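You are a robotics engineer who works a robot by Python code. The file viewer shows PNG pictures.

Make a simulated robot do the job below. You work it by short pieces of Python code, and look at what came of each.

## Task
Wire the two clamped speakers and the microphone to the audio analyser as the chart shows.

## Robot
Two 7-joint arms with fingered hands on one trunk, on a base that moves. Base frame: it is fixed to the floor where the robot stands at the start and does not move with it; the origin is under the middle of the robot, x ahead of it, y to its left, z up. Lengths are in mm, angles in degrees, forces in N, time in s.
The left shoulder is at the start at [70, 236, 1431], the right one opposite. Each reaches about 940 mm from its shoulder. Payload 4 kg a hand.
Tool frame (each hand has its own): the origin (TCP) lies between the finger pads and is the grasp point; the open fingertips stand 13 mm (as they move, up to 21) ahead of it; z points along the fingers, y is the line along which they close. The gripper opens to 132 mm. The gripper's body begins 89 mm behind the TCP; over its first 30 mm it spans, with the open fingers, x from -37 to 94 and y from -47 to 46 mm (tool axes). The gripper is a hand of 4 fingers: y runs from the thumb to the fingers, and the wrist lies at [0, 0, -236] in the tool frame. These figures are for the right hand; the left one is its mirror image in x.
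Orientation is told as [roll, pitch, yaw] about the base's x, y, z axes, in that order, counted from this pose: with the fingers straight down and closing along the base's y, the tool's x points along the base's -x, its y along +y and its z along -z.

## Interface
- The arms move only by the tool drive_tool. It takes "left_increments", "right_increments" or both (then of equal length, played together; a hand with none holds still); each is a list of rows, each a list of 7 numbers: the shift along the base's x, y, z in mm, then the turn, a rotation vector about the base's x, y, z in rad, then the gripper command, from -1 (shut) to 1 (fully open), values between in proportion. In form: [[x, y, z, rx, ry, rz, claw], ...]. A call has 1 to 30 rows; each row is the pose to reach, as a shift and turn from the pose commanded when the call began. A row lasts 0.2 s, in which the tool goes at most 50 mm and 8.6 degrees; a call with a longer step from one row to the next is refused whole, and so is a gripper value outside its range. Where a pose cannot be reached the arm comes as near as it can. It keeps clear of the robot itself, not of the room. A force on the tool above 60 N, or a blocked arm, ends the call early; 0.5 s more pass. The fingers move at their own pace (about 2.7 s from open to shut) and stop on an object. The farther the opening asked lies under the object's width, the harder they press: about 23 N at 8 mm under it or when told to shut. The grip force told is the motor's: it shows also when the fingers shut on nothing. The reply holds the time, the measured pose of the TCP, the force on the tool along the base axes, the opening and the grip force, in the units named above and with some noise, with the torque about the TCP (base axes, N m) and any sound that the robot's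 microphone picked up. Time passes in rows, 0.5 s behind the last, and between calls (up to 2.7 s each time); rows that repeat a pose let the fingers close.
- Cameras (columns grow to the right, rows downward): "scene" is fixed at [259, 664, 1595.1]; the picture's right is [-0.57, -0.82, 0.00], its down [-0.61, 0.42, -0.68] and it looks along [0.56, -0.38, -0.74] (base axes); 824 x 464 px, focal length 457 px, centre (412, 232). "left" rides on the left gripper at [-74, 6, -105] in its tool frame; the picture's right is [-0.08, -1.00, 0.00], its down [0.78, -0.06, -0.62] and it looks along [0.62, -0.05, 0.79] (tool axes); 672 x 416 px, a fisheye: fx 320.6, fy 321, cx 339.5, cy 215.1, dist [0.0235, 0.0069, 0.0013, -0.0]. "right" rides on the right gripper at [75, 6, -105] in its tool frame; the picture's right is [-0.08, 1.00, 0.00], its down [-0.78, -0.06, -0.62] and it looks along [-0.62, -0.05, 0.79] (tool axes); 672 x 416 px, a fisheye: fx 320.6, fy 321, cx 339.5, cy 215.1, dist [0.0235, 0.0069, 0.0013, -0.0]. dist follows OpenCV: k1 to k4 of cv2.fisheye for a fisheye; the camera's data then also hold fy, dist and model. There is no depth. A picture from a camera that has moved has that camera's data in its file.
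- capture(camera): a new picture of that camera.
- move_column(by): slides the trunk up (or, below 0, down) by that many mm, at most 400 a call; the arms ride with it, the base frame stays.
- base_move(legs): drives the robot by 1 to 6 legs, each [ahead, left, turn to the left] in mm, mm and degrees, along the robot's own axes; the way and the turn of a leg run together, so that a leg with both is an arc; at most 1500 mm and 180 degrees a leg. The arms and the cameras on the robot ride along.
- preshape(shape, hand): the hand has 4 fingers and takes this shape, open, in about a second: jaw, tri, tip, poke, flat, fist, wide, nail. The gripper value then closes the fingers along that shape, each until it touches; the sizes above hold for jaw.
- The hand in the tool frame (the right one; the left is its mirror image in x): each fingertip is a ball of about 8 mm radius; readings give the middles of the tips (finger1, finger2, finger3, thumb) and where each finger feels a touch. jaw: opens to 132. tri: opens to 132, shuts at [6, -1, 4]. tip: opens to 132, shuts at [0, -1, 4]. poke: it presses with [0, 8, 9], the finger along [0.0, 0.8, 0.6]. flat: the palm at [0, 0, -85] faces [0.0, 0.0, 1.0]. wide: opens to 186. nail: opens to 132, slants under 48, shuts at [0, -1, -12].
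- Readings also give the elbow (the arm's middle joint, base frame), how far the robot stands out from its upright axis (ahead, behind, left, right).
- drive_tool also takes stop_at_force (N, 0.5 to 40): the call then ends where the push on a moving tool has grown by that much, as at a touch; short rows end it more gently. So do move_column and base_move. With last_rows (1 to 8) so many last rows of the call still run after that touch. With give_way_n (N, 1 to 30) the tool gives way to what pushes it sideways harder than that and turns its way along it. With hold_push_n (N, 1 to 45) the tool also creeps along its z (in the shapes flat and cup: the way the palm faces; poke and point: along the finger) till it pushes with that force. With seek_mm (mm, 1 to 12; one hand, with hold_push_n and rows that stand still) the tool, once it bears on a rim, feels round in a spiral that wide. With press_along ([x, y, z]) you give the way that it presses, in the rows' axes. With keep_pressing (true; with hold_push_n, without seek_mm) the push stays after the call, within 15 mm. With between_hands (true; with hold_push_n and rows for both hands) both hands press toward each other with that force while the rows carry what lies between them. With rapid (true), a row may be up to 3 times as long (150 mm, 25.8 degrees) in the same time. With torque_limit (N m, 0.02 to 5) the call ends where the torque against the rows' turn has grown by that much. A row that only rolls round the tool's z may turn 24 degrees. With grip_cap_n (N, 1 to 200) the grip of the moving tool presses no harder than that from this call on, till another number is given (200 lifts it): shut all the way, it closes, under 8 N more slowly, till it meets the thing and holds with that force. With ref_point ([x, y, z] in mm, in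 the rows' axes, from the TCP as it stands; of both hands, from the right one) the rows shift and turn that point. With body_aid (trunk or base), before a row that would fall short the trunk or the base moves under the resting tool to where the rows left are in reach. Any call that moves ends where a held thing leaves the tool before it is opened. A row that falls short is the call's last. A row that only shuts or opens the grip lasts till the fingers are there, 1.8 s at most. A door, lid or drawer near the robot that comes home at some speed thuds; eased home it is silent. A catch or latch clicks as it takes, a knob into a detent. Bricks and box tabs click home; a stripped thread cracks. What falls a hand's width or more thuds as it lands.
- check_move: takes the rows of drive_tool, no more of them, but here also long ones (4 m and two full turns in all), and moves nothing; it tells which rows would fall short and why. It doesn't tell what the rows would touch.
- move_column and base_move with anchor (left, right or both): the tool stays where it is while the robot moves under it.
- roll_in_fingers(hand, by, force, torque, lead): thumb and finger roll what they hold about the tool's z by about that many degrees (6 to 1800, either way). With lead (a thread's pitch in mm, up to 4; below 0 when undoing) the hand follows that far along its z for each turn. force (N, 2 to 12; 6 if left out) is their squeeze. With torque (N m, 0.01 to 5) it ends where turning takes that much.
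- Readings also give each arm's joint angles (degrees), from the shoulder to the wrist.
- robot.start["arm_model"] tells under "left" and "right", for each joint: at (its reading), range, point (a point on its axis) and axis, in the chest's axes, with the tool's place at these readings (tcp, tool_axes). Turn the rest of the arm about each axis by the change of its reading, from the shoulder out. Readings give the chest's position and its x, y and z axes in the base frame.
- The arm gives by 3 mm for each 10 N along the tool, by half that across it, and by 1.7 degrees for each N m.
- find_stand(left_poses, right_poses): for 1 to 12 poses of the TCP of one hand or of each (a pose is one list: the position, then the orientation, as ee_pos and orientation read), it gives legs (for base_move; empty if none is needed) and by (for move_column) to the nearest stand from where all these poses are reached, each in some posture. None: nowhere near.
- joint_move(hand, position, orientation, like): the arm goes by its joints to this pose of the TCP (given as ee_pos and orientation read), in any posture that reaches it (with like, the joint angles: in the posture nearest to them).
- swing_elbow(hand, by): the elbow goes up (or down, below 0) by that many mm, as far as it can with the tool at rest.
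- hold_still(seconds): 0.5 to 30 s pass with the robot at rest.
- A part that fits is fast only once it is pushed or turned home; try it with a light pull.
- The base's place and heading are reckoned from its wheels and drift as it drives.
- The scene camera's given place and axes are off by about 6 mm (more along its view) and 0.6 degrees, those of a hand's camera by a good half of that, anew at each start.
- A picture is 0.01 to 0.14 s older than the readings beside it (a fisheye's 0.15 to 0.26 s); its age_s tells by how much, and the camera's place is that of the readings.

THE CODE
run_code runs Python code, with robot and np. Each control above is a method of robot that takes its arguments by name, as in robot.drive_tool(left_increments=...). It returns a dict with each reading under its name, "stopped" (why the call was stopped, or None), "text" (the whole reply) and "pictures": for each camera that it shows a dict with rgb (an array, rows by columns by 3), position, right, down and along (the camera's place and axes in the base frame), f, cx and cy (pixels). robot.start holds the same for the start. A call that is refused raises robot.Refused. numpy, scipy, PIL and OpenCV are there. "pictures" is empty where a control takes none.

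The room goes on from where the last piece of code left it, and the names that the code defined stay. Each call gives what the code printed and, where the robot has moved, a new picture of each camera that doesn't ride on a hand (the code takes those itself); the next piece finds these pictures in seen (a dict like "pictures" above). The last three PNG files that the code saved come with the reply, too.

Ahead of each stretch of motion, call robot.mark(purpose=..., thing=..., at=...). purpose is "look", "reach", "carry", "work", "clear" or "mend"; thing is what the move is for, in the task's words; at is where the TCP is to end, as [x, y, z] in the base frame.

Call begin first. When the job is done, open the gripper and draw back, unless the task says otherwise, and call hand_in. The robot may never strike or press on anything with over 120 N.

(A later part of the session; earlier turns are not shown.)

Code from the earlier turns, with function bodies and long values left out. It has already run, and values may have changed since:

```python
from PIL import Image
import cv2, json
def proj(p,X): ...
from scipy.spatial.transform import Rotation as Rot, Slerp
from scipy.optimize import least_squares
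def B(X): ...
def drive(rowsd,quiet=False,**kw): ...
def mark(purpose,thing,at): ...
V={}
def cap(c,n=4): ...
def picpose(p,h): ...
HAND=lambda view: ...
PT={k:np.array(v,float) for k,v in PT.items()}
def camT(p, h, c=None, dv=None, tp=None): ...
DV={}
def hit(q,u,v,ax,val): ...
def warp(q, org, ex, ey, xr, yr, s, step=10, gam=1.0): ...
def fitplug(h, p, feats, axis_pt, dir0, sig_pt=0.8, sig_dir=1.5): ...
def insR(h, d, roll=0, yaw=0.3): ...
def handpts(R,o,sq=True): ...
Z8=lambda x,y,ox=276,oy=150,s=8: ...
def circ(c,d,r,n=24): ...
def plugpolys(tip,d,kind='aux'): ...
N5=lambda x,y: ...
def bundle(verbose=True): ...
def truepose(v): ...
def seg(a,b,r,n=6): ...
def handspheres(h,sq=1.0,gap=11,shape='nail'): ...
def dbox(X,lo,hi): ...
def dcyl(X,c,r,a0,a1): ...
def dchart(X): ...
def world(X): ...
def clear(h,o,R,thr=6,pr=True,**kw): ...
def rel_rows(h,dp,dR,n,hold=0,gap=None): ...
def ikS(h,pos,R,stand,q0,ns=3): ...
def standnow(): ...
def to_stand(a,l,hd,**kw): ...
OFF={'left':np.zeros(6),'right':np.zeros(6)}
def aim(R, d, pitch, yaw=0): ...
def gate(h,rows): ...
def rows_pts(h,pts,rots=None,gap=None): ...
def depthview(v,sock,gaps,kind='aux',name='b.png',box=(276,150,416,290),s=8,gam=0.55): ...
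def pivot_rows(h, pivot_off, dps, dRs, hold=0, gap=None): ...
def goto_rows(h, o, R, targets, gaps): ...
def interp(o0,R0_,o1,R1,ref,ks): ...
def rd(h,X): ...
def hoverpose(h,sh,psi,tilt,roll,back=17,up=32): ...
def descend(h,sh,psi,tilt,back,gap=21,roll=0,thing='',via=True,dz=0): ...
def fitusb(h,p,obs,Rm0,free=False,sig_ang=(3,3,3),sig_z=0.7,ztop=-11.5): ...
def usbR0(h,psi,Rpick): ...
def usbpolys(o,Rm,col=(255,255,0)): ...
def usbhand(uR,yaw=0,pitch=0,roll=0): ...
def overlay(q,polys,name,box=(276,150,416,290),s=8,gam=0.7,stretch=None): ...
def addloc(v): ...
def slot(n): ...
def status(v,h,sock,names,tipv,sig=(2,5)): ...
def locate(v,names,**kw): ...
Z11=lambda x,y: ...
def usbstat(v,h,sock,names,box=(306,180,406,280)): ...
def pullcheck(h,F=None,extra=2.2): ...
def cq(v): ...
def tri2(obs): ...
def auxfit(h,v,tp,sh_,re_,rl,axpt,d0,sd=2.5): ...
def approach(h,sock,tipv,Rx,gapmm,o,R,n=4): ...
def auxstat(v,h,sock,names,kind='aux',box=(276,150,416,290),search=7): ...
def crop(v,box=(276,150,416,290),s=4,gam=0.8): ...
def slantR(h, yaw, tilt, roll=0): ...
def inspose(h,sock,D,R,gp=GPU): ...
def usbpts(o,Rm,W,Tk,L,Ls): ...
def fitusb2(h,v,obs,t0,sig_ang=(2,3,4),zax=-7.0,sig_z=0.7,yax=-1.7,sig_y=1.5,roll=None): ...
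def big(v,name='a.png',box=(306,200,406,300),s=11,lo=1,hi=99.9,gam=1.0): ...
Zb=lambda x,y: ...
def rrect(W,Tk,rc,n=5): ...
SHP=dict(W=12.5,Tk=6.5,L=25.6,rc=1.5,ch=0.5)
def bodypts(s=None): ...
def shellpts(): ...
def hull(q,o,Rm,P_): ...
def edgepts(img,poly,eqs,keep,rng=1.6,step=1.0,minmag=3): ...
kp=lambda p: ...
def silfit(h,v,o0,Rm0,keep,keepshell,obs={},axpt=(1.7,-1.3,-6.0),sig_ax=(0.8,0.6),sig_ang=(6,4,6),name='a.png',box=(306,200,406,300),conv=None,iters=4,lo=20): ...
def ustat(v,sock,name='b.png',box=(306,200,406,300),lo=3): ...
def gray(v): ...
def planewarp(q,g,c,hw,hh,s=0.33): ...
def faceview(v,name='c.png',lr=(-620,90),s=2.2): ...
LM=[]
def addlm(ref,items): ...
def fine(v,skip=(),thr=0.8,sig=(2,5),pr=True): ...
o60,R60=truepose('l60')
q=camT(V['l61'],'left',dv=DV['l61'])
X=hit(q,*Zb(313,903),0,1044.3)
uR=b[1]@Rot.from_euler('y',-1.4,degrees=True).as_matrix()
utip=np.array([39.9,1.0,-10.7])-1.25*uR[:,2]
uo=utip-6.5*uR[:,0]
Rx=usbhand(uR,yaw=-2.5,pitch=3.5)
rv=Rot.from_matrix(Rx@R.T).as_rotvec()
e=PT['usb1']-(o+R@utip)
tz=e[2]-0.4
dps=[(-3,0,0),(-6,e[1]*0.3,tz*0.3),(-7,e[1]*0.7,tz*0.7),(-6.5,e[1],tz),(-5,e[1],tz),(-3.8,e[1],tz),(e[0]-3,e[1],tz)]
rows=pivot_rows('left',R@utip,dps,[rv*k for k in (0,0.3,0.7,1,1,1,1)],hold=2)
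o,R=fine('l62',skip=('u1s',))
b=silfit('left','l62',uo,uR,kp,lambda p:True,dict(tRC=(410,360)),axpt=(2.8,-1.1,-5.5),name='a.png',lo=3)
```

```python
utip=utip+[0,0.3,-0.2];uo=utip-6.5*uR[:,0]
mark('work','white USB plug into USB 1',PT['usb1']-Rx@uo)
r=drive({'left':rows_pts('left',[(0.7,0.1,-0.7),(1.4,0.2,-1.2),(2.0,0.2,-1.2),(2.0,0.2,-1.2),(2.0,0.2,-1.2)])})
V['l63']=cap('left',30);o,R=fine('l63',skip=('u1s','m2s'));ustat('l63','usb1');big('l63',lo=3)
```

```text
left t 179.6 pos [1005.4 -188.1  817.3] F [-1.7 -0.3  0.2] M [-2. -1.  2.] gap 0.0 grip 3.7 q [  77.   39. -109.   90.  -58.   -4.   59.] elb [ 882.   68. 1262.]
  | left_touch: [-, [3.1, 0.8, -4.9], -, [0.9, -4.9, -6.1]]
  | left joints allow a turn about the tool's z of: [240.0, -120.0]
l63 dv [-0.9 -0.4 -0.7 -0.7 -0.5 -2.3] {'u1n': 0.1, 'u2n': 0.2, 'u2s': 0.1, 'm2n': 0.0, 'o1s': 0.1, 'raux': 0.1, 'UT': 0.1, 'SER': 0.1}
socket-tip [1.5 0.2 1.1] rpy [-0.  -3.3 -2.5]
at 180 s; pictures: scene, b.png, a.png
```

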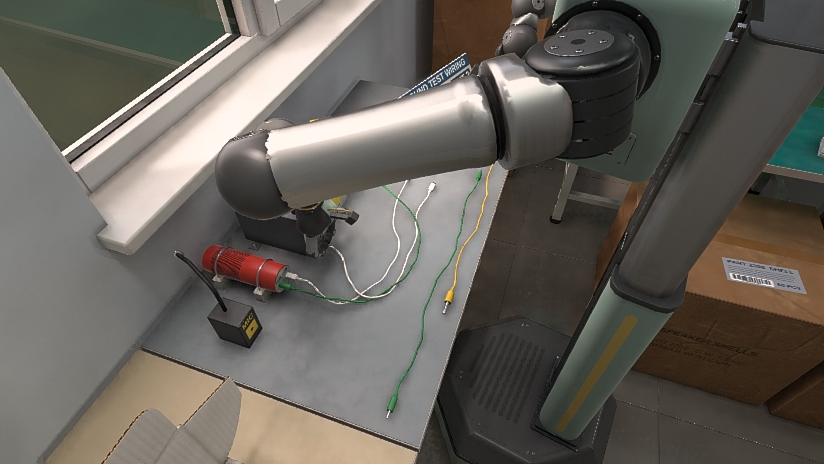

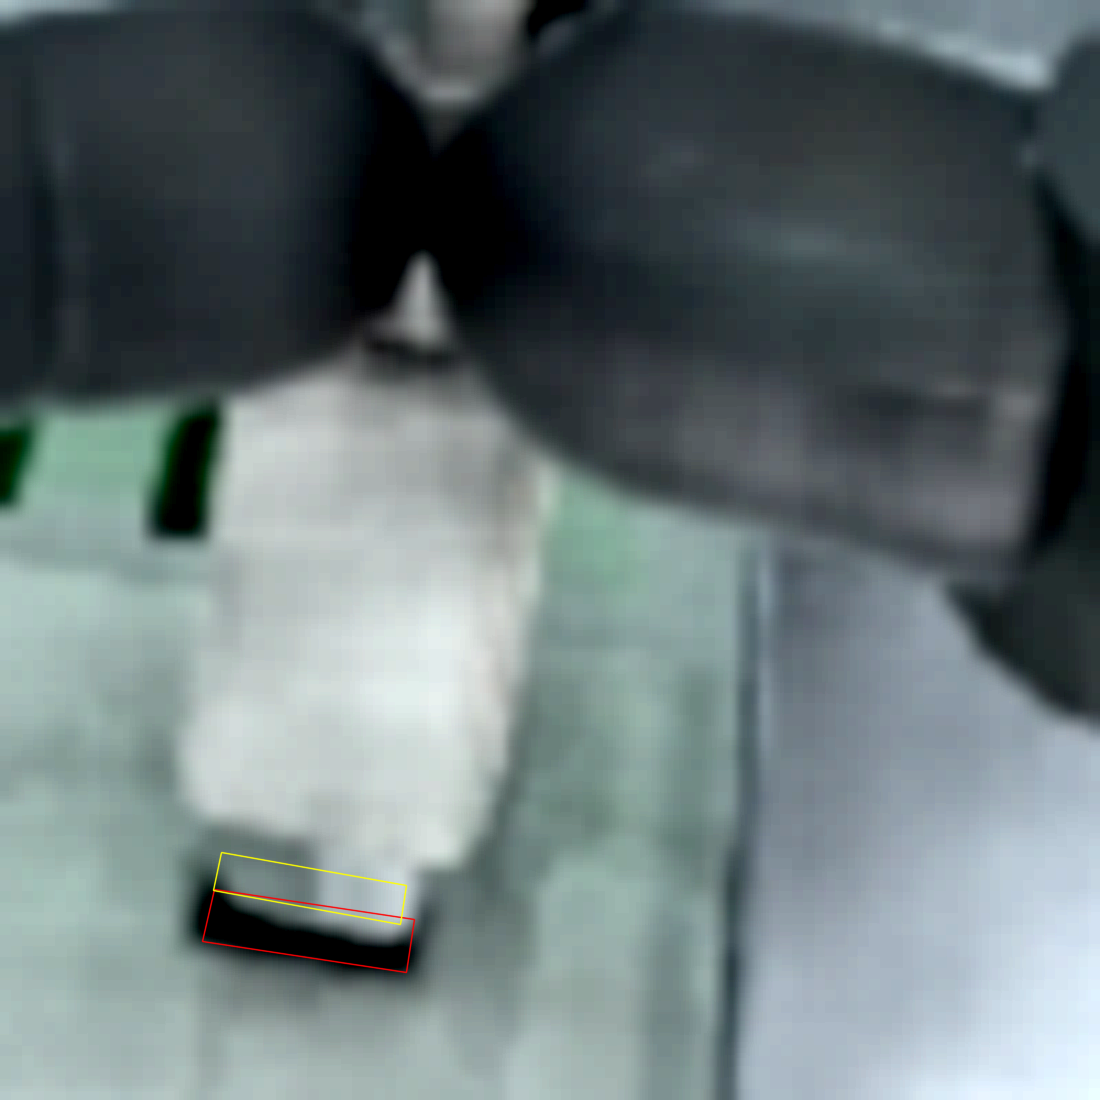

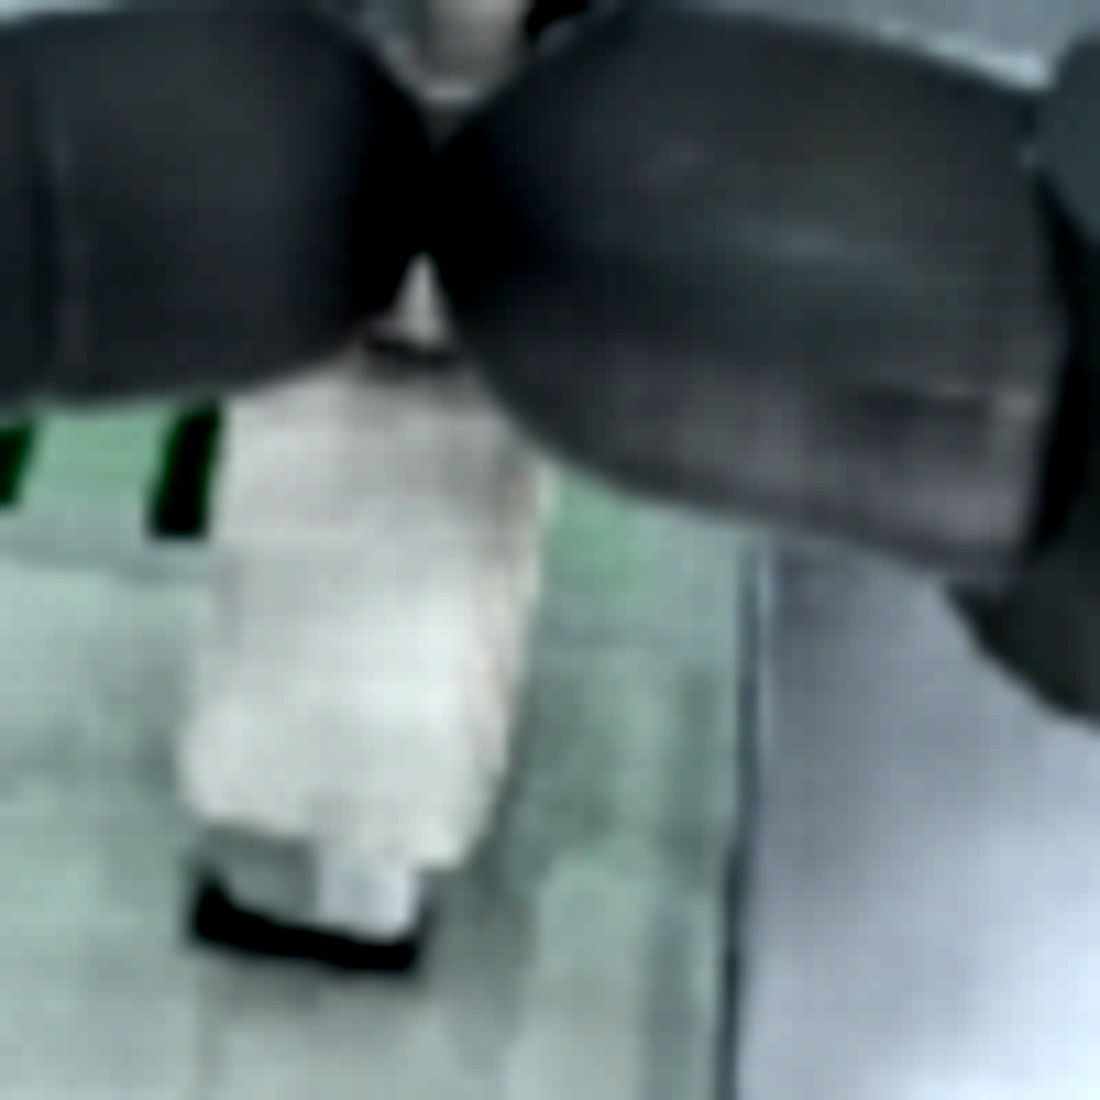

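```python
r=drive({'left':rows_pts('left',[(0,-0.2,0.5),(0,-0.4,1.0),(0.1,-0.5,1.5),(0.2,-0.5,1.8),(0.2,-0.5,1.8),(0.2,-0.5,1.8)])})
V['l64']=cap('left',30);o,R=fine('l64',skip=('u1s','m2s'));ustat('l64','usb1');big('l64',lo=3)
```

```text
left t 180.8 pos [1004.5 -189.3  817.9] F [-0.8  0.4 -0.3] M [0. 0. 0.] gap 0.0 grip 3.9 q [  77.   39. -108.   90.  -58.   -4.   59.] elb [ 884.   67. 1260.]
  | left_touch: [-, [2.8, 0.8, -4.6], -, [1.5, -4.6, -6.4]]
  | left joints allow a turn about the tool's z of: [240.0, -120.0]
l64 dv [ 1.  -0.7 -0.1 -1.8 -2.  -4.1] {'u1n': 0.1, 'u2n': 0.1, 'u2s': 0.1, 'm2n': 0.1, 'o1s': 0.1, 'raux': 0.1, 'UT': 0.1, 'SER': 0.1}
socket-tip [ 1.   0.5 -0.4] rpy [-0.  -3.3 -2.5]
at 181 s; pictures: scene, b.png, a.png
```

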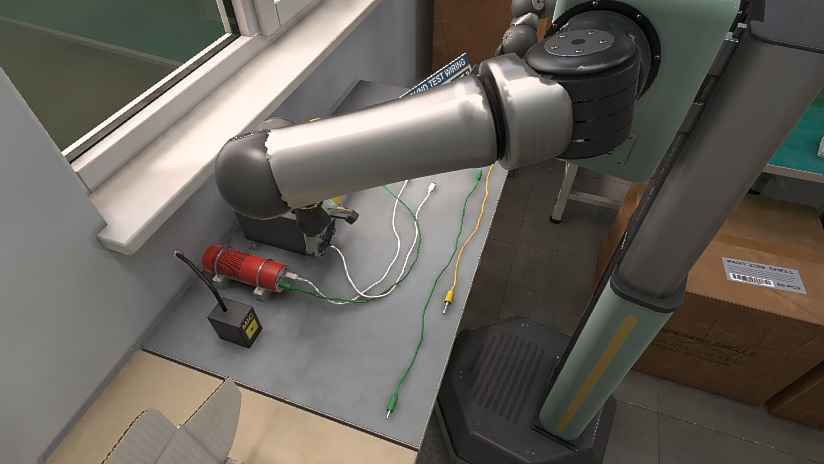

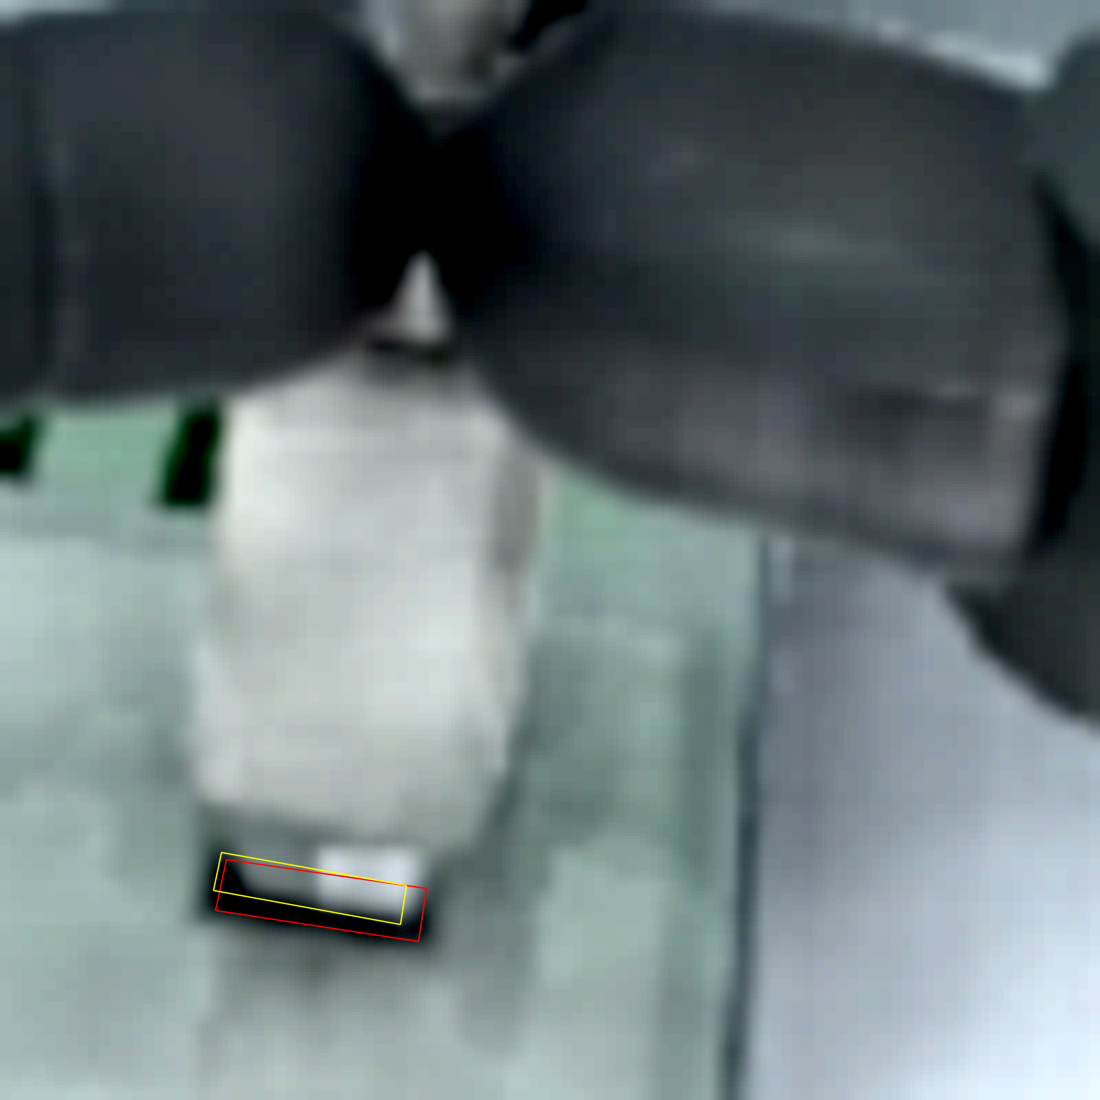

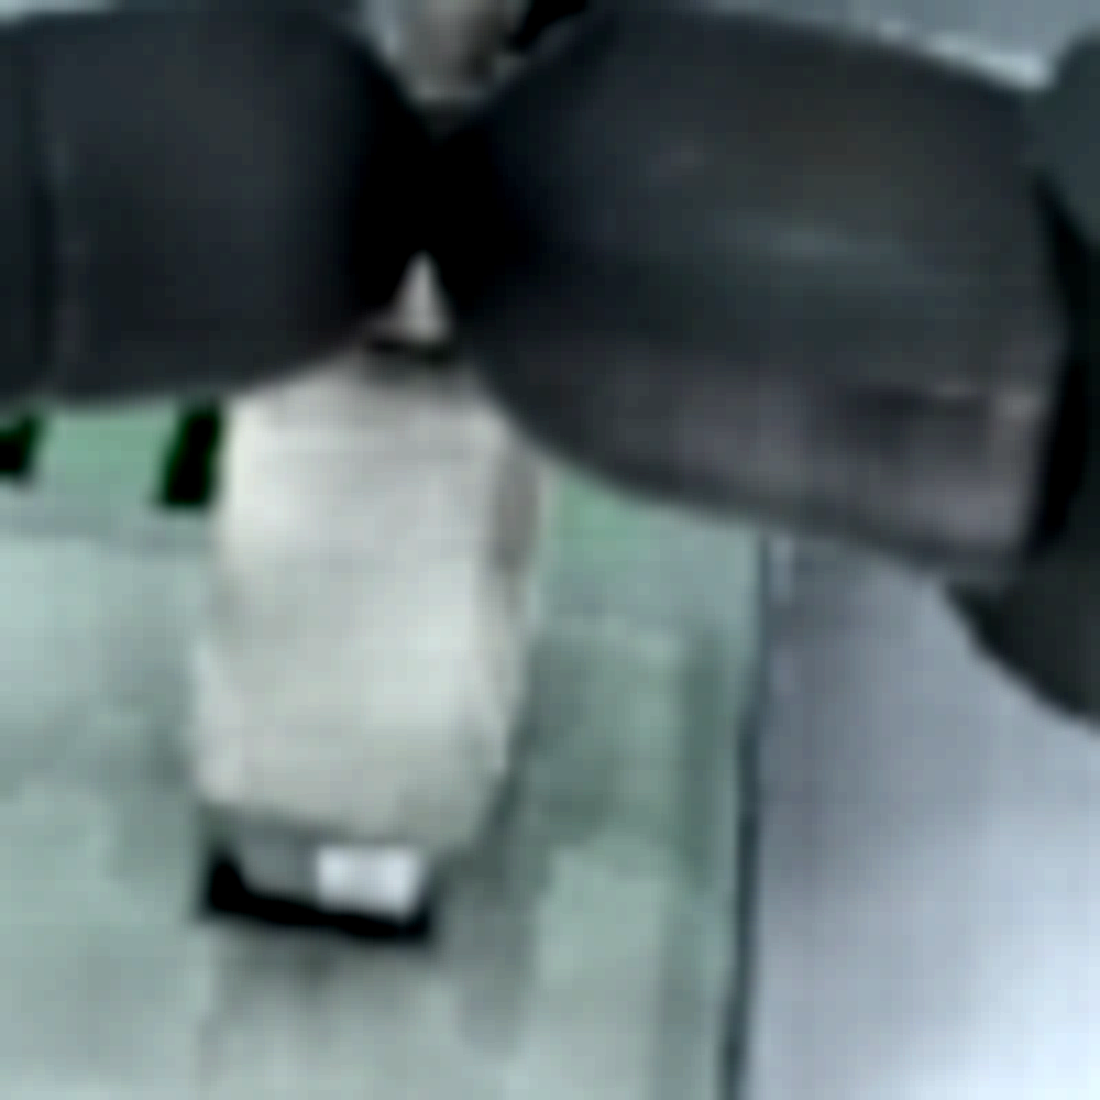

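```python
pts=[(0.7*k,-0.08*k,0.2*k) for k in range(1,7)];pts+=[pts[-1]]*2
r=drive({'left':rows_pts('left',pts)},stop_at_force=3)
V['l65']=cap('left',30);o,R=fine('l65',skip=('u1s','m2s'));ustat('l65','usb1');big('l65',lo=3)
```

```text
STOPPED stopped in row 7 (left hand): the force on the tool changed by as much as was asked; the commanded pose now lies on the row's line, as far along as the tool got
left t 182.7 pos [1007.4 -190.7  819.8] F [ 1.1  0.6 -0.3] M [2. 2. 1.] gap 0.0 grip 8.9 q [  77.   39. -108.   90.  -58.   -4.   59.] elb [ 884.   67. 1260.]
  | left_touch: [-, [2.7, 1.0, -4.1], -, [3.5, -4.7, -4.9]]
  | left joints allow a turn about the tool's z of: [240.0, -120.0]
  | stopped in row 7 (left hand): the force on the tool changed by as much as was asked; the commanded pose now lies on the row's line, as far along as the tool got
l65 dv [ 0.7 -1.2  0.1 -2.5 -1.7 -4.2] {'u1n': 0.3, 'u2n': 0.1, 'u2s': 0.1, 'm2n': 0.1, 'o1s': 0.1, 'raux': 0.0, 'UT': 0.1, 'SER': 0.1}
socket-tip [-0.7  1.1 -1.4] rpy [-0.  -3.4 -2.5]
at 183 s; pictures: scene, b.png, a.png
```

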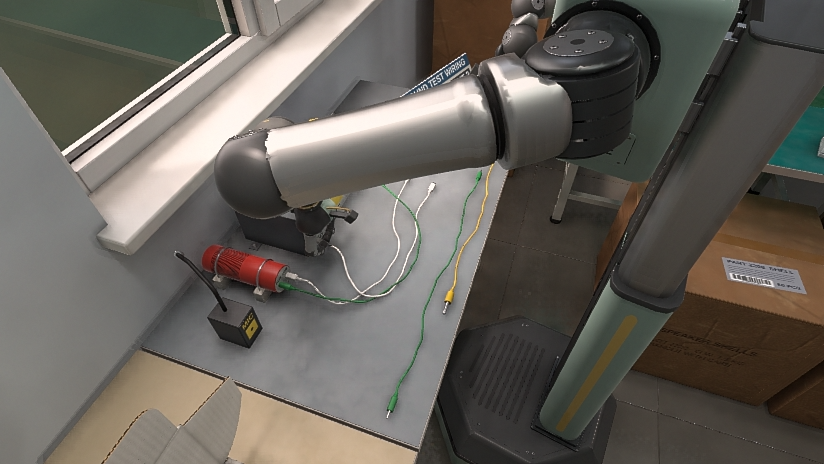

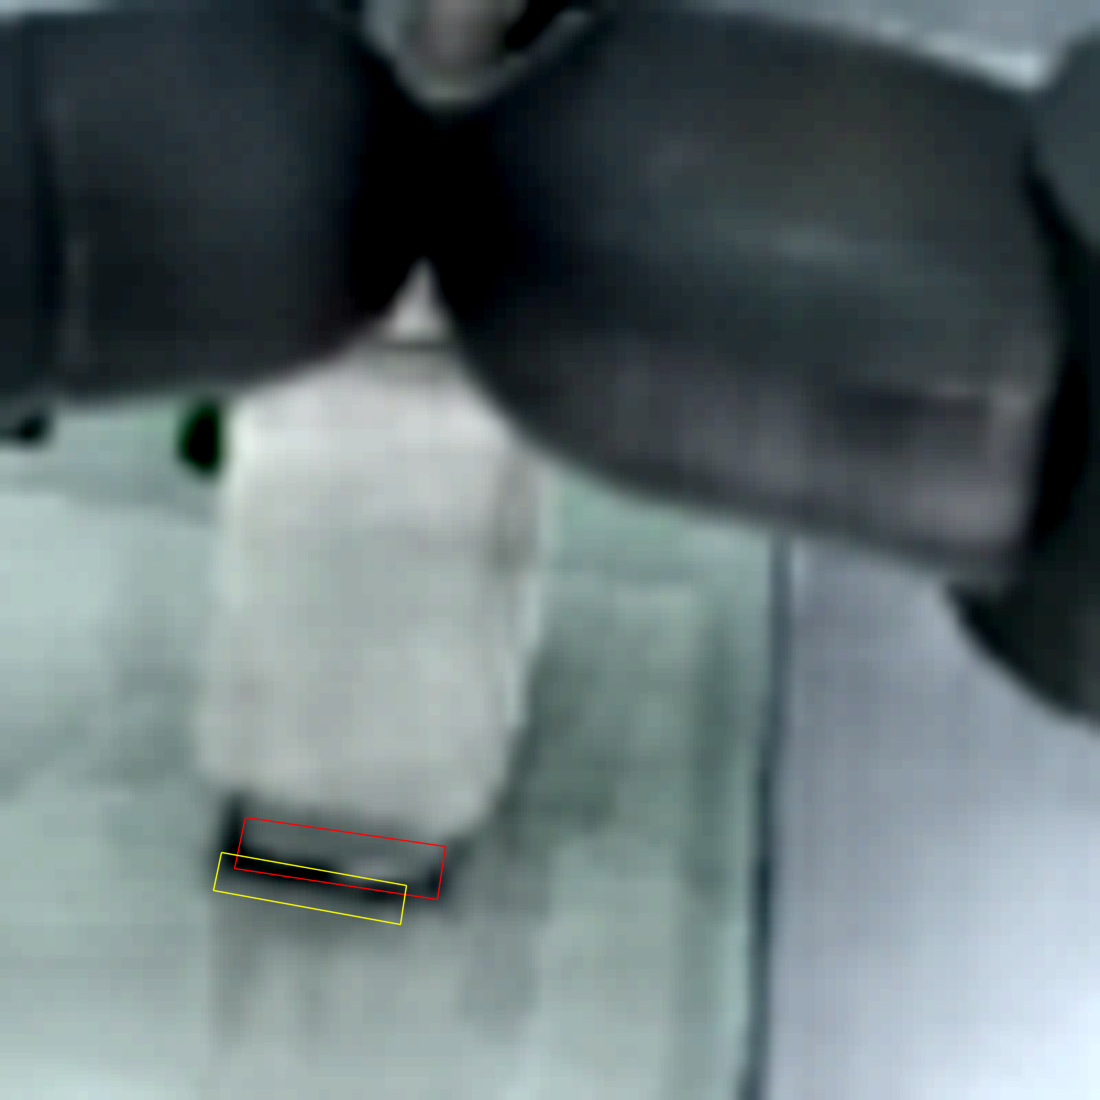

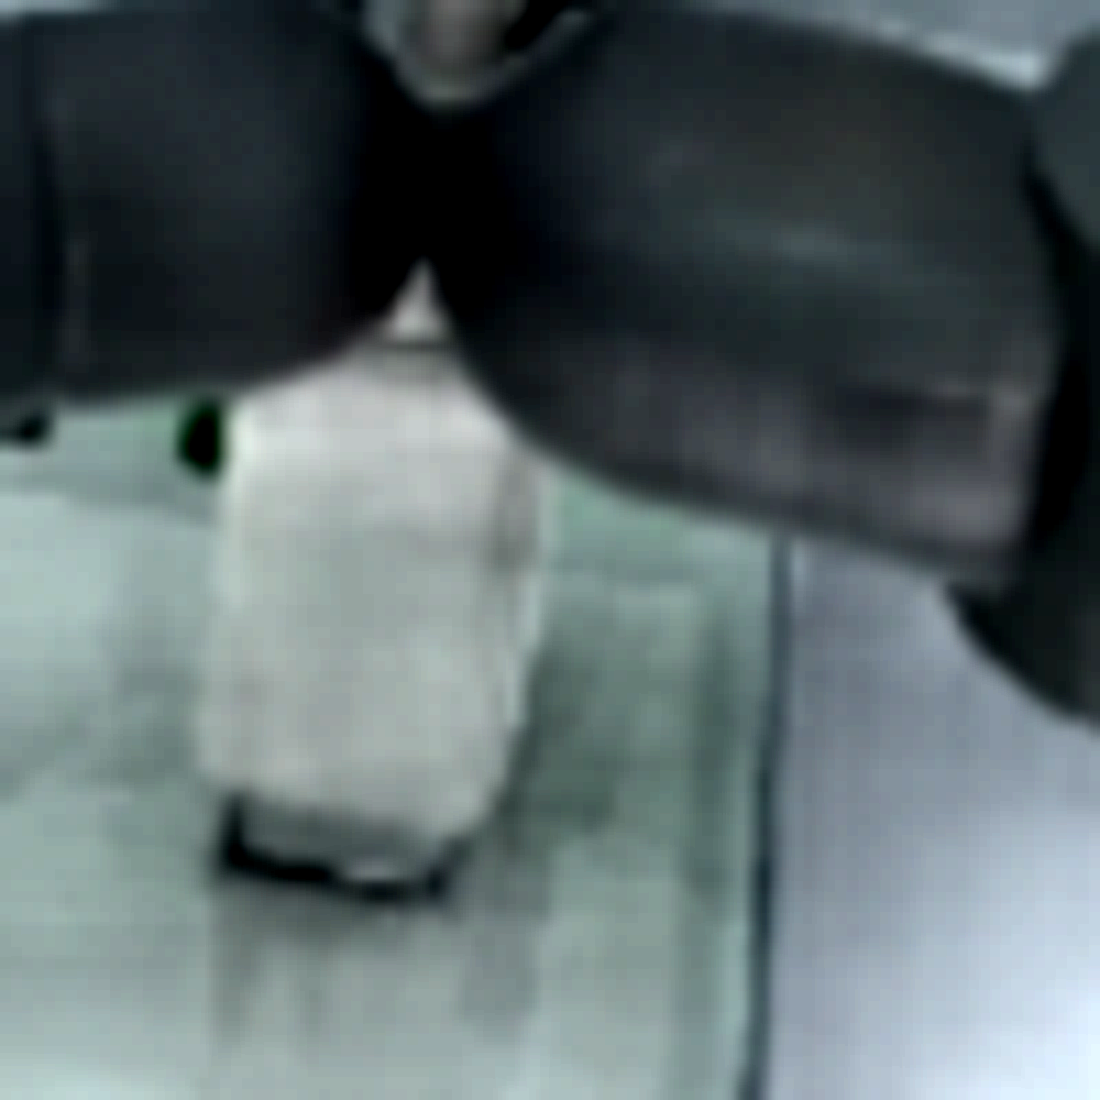

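```python
pin=np.array([2.8,-1.6,-5.4]);print('pinch - socket',o+R@pin-PT['usb1'],'tilt',np.degrees(np.arcsin(R[0,2])))
clear('left',o+[5,0,0],R,gap=3,thr=8)
```

```text
pinch - socket [-36.7   1.1  -1.6] tilt -2.3502915079141697
   clear: [(-2.1, 'spNprox', 'ana'), (0.0, 'spNdist', 'ana')]
at 183 s; pictures: none, as the robot has not moved
```

```python
n=10
dps=[(0.9*k,-0.9*min(1,k/4),1.2*min(1,k/4)) for k in range(1,n+1)];rvs=[np.radians([0,-6.5*min(1,k/6),0]) for k in range(1,n+1)]
rows=pivot_rows('left',R@pin,dps,rvs,hold=2);gate('left',rows)
r=drive({'left':rows},stop_at_force=9)
V['l66']=cap('left',30);o,R=fine('l66',skip=('u1s','m2s'));ustat('l66','usb1');big('l66',lo=3)
print('pinch - socket',o+R@pin-PT['usb1'],'tilt',np.degrees(np.arcsin(R[0,2])),r['left_fingertips'])
```

```text
STOPPED stopped in row 9 (left hand): the force on the tool changed by as much as was asked; the commanded pose now lies on the row's line, as far along as the tool got
left t 185.0 pos [1009.1 -190.1  817.6] F [-3.3  0.8  0.2] M [ 3.  1. -2.] gap 0.0 grip 8.6 q [  76.   41. -109.   95.  -54.  -12.   60.] elb [ 878.   78. 1261.]
  | left_touch: [-, [3.0, 0.9, -4.6], -, [2.7, -4.5, -3.9]]
  | left joints allow a turn about the tool's z of: [250.0, -120.0]
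  | stopped in row 9 (left hand): the force on the tool changed by as much as was asked; the commanded pose now lies on the row's line, as far along as the tool got
l66 dv [ 0.9 -1.  -1.1  0.6  0.2 -3.7] {'u1n': 0.7, 'u2n': 0.0, 'u2s': 0.1, 'm2n': 0.1, 'o1n': 0.5, 'o1s': 0.0, 'raux': 0.2, 'UT': 0.1, 'SER': 0.0}
socket-tip [-2.2  1.4 -4.4] rpy [ 0.3 -9.2 -2.7]
pinch - socket [-34.6   1.   -2.4] tilt 3.392457664369737 [[-23.3, 78.3, 3.7], [0.4, 5.9, -9.7], [22.2, 78.2, 3.4], [-0.3, -10.3, -11.5]]
at 185 s; pictures: scene, b.png, a.png
```

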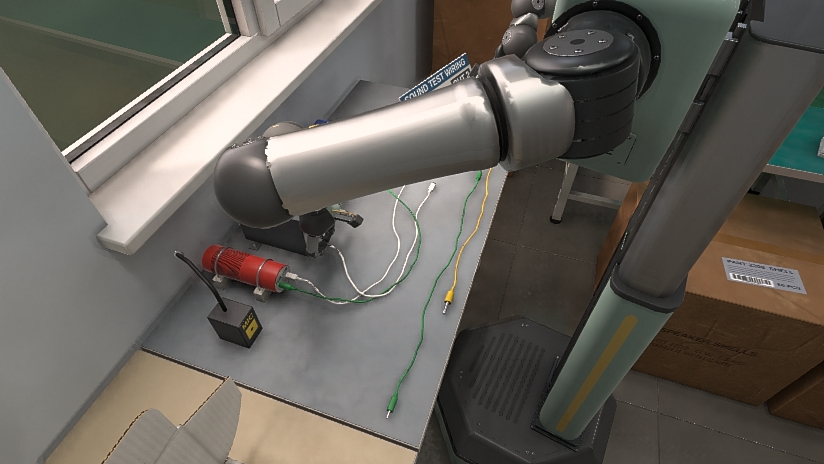

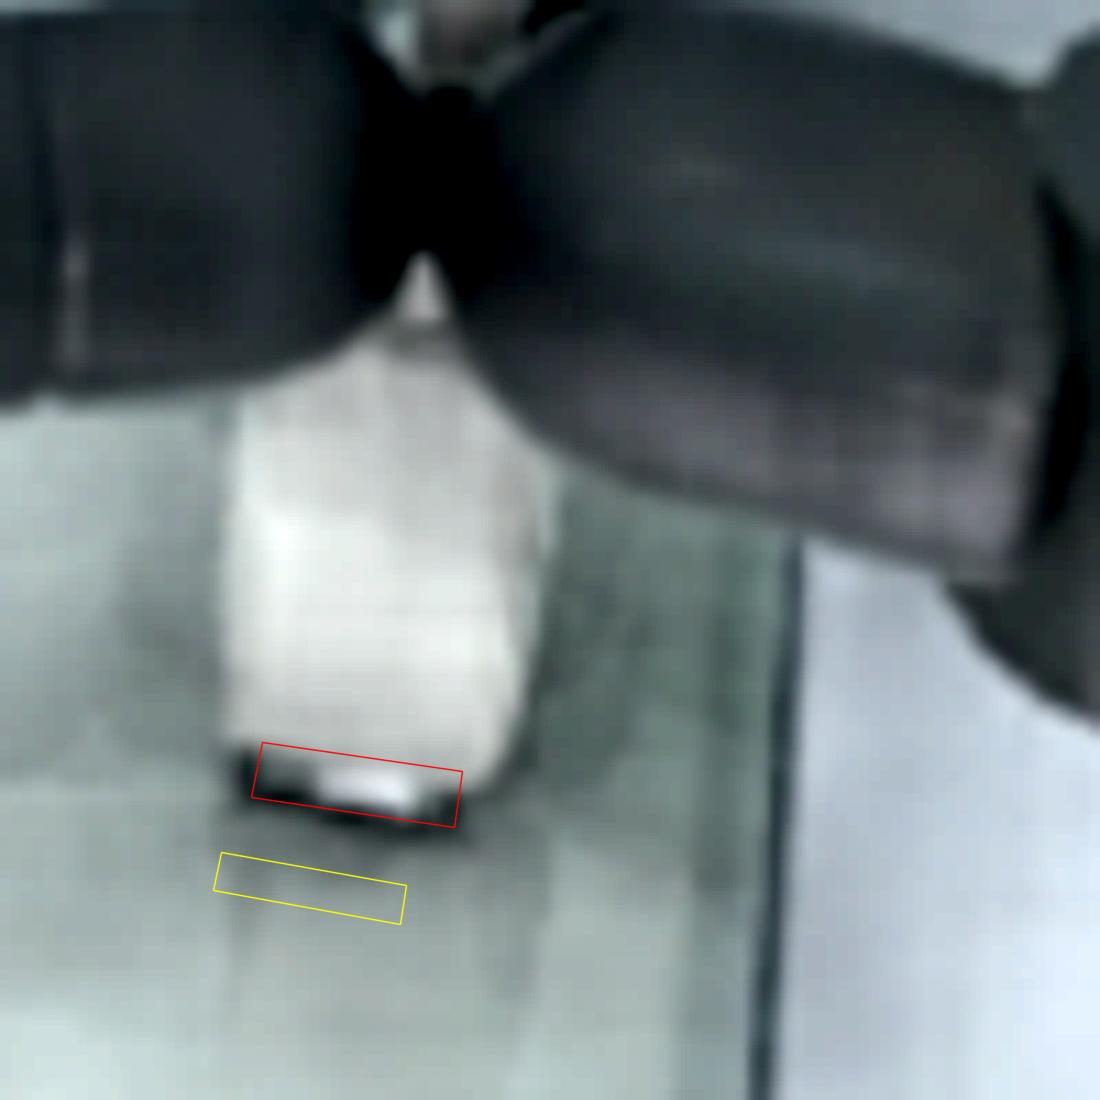

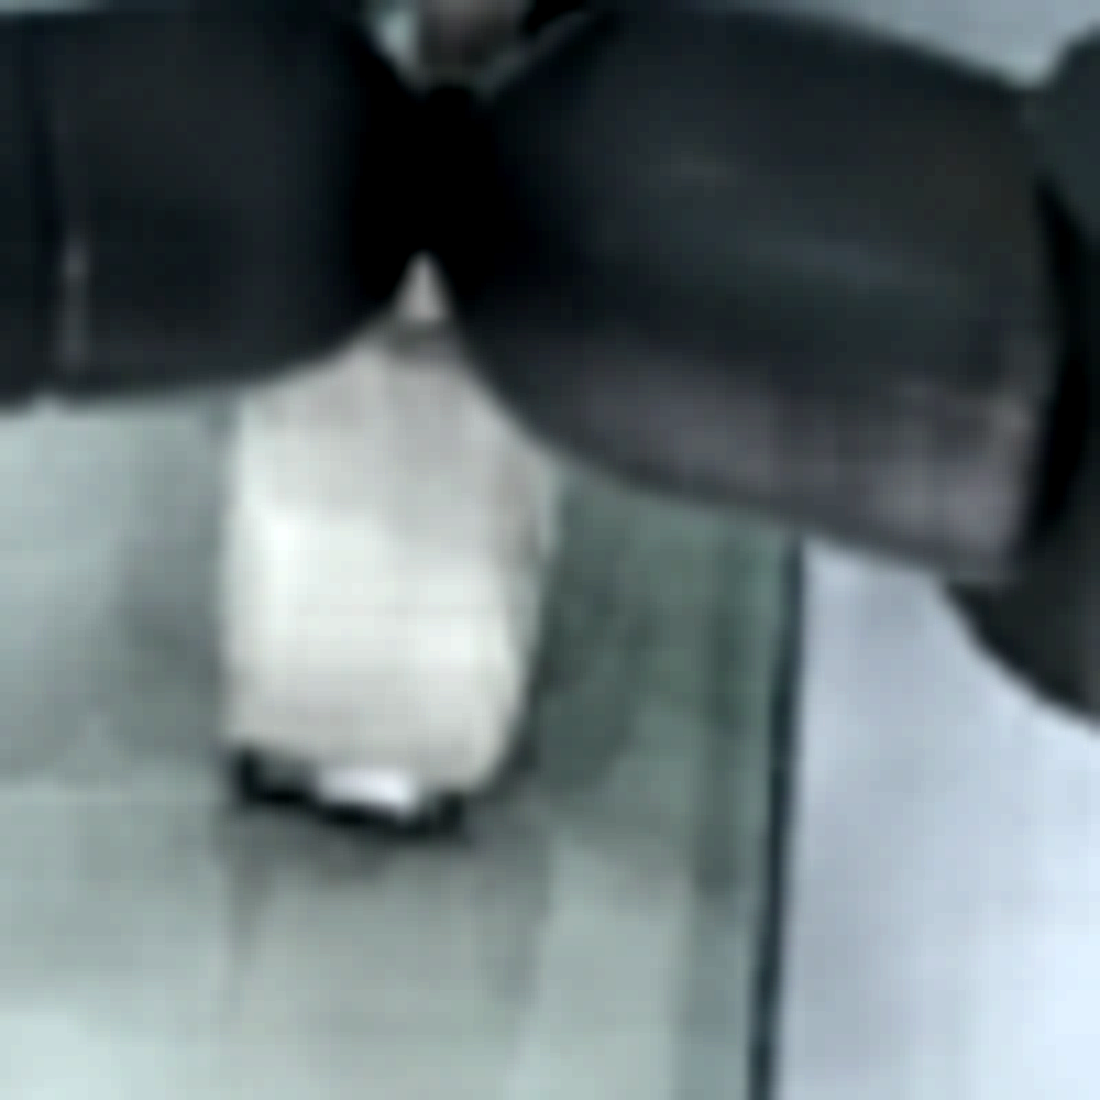

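```python
def insock(v,sock,tRC,tFC,conv=None):
    conv=conv or Zb;q=camT(V[v],HAND(v),dv=DV[v])
    def pts(x):
        Rm=Rot.from_euler('zy',[x[2],-x[1]],degrees=True).as_matrix();o=PT[sock]-x[0]*Rm[:,0]
        return o,Rm,o+Rm@[-SHP['L'],0,SHP['Tk']/2],o+Rm@[0,0,SHP['Tk']/2]
    def f(x):
        o,Rm,a,b=pts(x);return np.r_[proj(q,a)-conv(*tRC),proj(q,b)-conv(*tFC)]
    s=least_squares(f,[4,0,0]);o,Rm,a,b=pts(s.x);ho,hR=truepose(v)
    print(v,'shell out %.1f pitch %.1f yaw %.1f'%tuple(s.x),'res',s.fun,'boot in tool',hR.T@(o-31*Rm[:,0]-ho))
insock('l63','usb1',(412,360),(325,838));insock('l64','usb1',(412,355),(335,826));insock('l65','usb1',(412,352),(345,808));insock('l66','usb1',(418,335),(360,766))
for v in ('l40','l41','l42','l43','l44'): print(v,v in DV)
Image.fromarray(np.hstack([crop(v,(306,200,406,300),5) for v in ('l40','l41','l42','l43')])).save('a.png')
```

```text
l63 shell out 9.8 pitch 0.2 yaw -3.0 res [-0. -0.  0.  0.] boot in tool [ 0.8 -1.2 -9.3]
l64 shell out 8.7 pitch -0.4 yaw -2.5 res [ 0.   0.  -0.2 -0. ] boot in tool [ 1.5 -1.3 -8.3]
l65 shell out 7.4 pitch -2.6 yaw -1.5 res [-0. -0.  0.  0.] boot in tool [ 1.  -1.1 -8.7]
l66 shell out 5.8 pitch -0.0 yaw -1.6 res [ 0.   0.  -0.2 -0. ] boot in tool [ 0.8 -1.3 -8. ]
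l40 True
l41 True
l42 True
l43 True
l44 False
at 185 s; pictures: a.png
```

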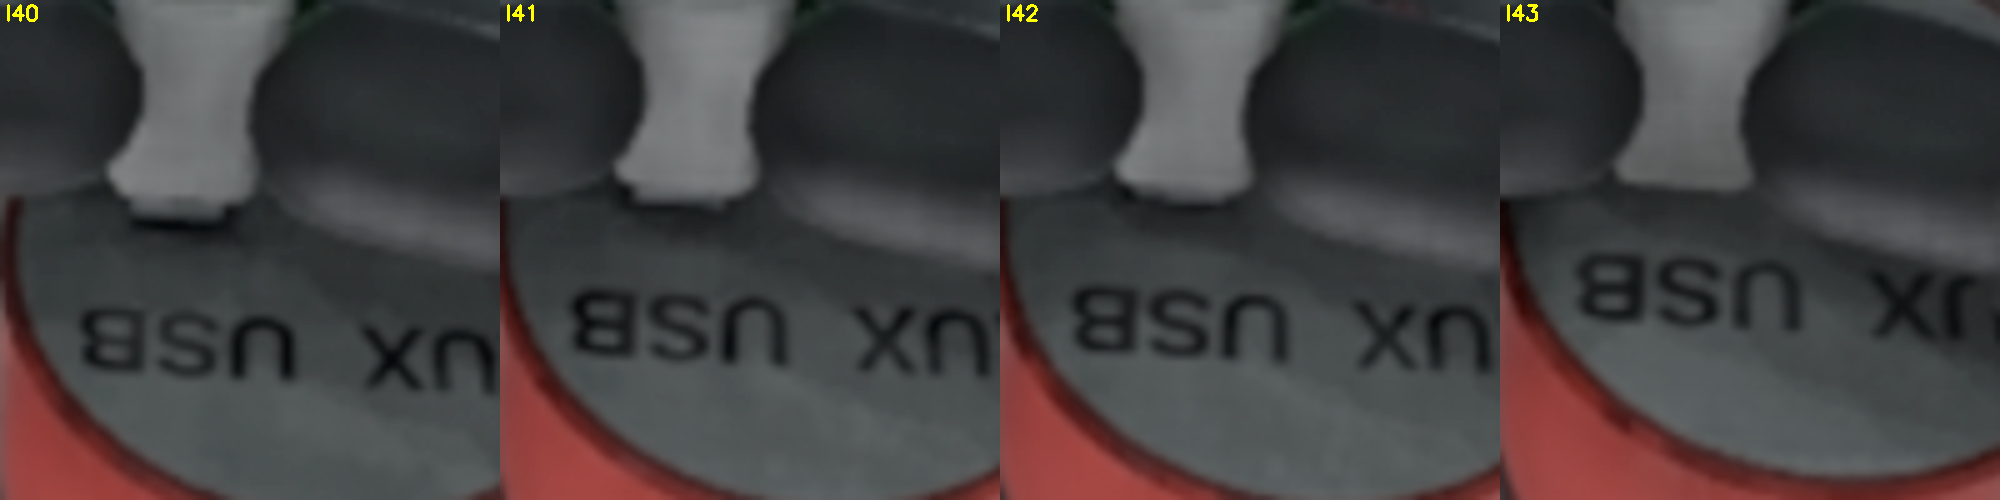

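```python
n=13
dps=[(1.0*k-0.5,-0.8*min(1,k/2),1.7*min(1,k/2)+0.05*k) for k in range(1,n+1)];rvs=[np.radians([0,-2*min(1,k/4),-2*min(1,k/4)]) for k in range(1,n+1)]
rows=pivot_rows('left',R@pin,dps,rvs,hold=2);gate('left',rows)
r=drive({'left':rows},stop_at_force=13)
V['l67']=cap('left',30);o,R=fine('l67',skip=('u1s','m2s'));ustat('l67','usb1');big('l67',lo=3)
print('pinch - socket',o+R@pin-PT['usb1'],'tilt',np.degrees(np.arcsin(R[0,2])),r['left_fingertips'])
```

```text
left t 188.1 pos [1014.6 -190.8  820.3] F [-14.4   1.2  -0.6] M [ 1. -9. 10.] gap 0.0 grip 9.0 q [  76.   42. -109.   95.  -53.  -14.   58.] elb [ 882.   78. 1260.]
  | left_touch: [-, [2.7, 2.9, -5.1], -, [3.7, -6.2, -4.4]]
  | left joints allow a turn about the tool's z of: [240.0, -120.0]
  | heard: snap
l67 dv [ 0.4 -0.8 -0.6 -0.3 -1.2 -4.6] {'u1n': 0.4, 'u2n': 0.0, 'm2n': 0.0, 'o1n': 0.4, 'o1s': 0.1, 'raux': 0.2, 'UT': 0.0, 'SER': 0.1}
socket-tip [-7.4  3.  -8.7] rpy [  0.3 -11.5  -4.5]
pinch - socket [-29.1   0.4   0.4] tilt 5.354752814313321 [[-23.3, 78.3, 3.7], [0.4, 5.9, -9.7], [22.2, 78.2, 3.4], [0.9, -11.6, -10.8]]
at 188 s; pictures: scene, b.png, a.png
```

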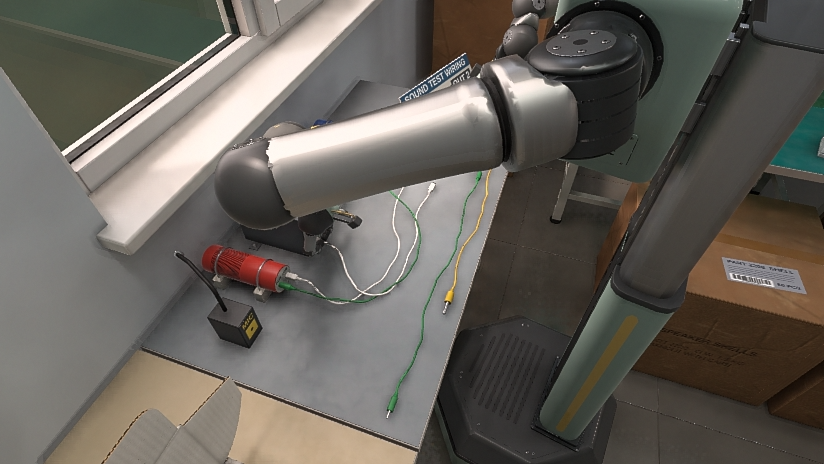

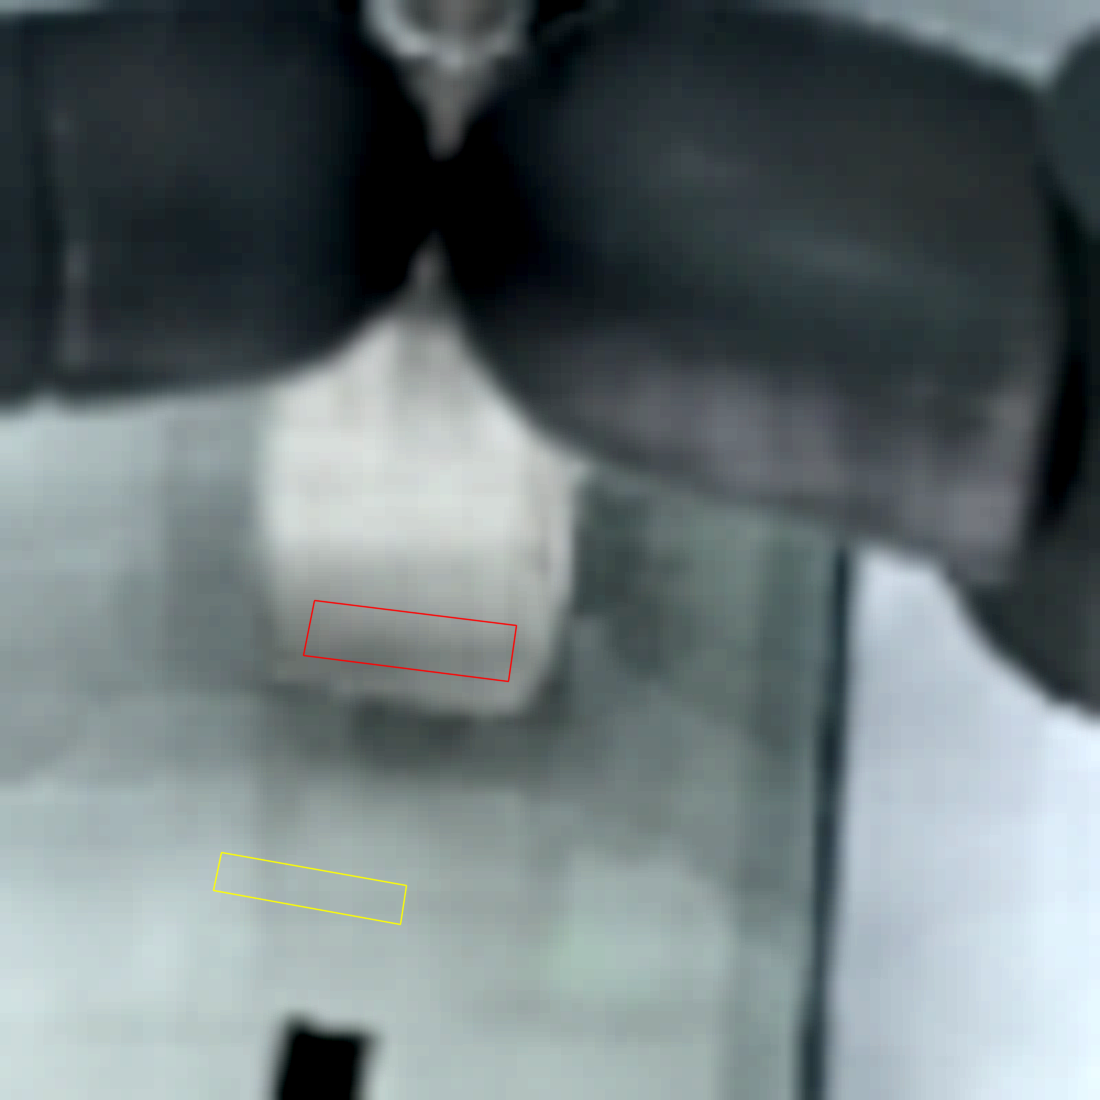

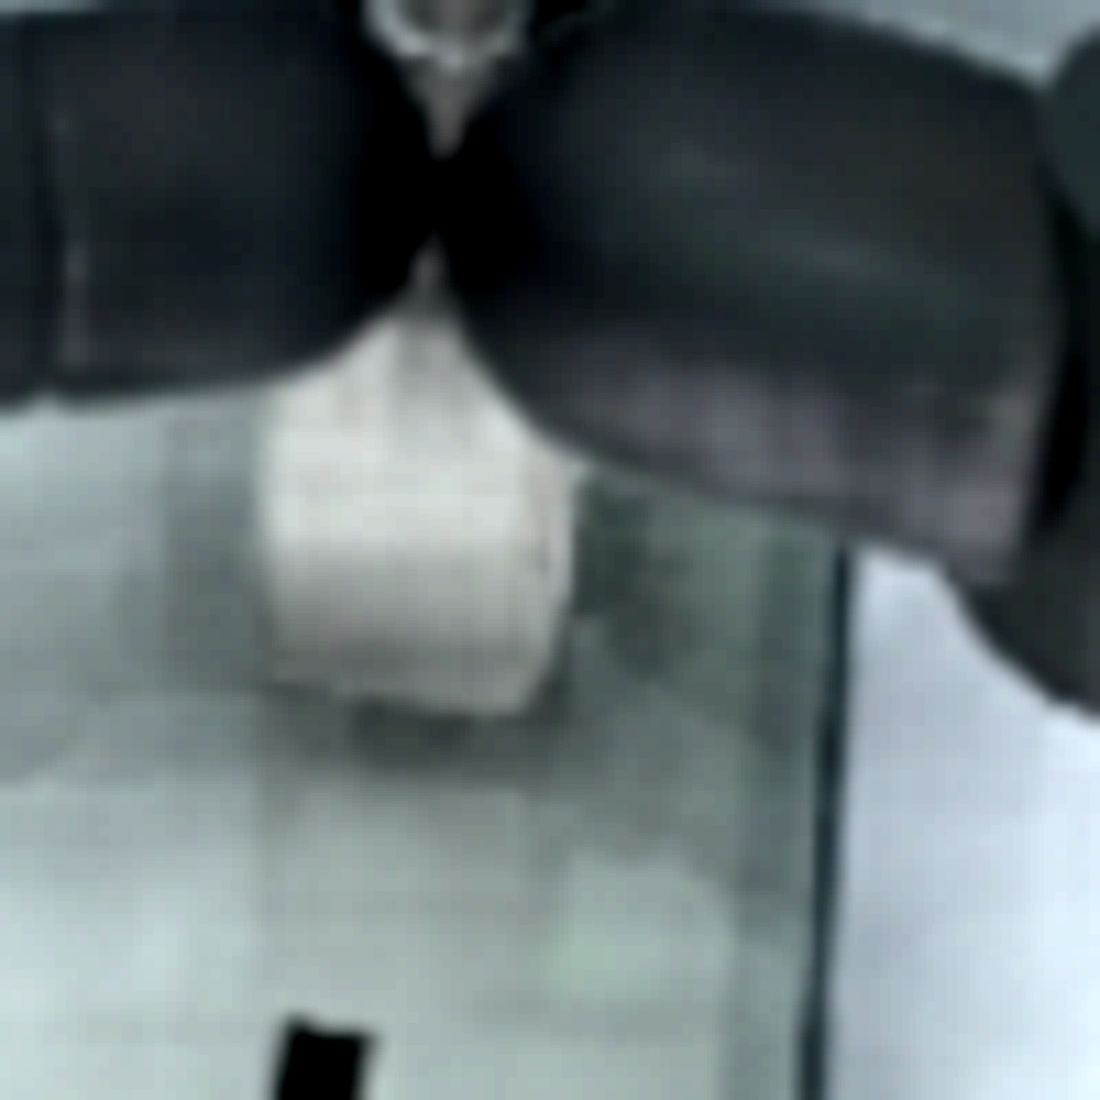

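```python
r=pullcheck('left')
V['l68']=cap('left',16);o,R=fine('l68',skip=('u1s','m2s'));ustat('l68','usb1');print('pinch - socket',o+R@pin-PT['usb1'])
```

```text
left t 190.0 pos [1011.9 -191.2  821.7] F [ 1.9 -0.4 -0.5] M [-2.  3.  3.] gap 0.0 grip 4.1 q [  76.   42. -108.   97.  -53.  -15.   58.] elb [ 877.   82. 1261.]
  | left_touch: [-, [3.2, 0.6, -3.9], -, [5.0, -5.9, -3.4]]
  | left joints allow a turn about the tool's z of: [240.0, -120.0]
moved [-2.7 -0.4  1.4]
l68 dv [ 0.7 -0.3  0.1 -1.2 -1.3 -1.8] {'u1n': 0.3, 'u2n': 0.1, 'm2n': 0.1, 'o1n': 0.3, 'o1s': 0.1, 'raux': 0.1, 'UT': 0.0, 'SER': 0.0}
socket-tip [ -5.    3.5 -10.4] rpy [  0.2 -11.8  -4.4]
pinch - socket [-31.5  -0.2   1.9]
at 190 s; pictures: scene, b.png
```

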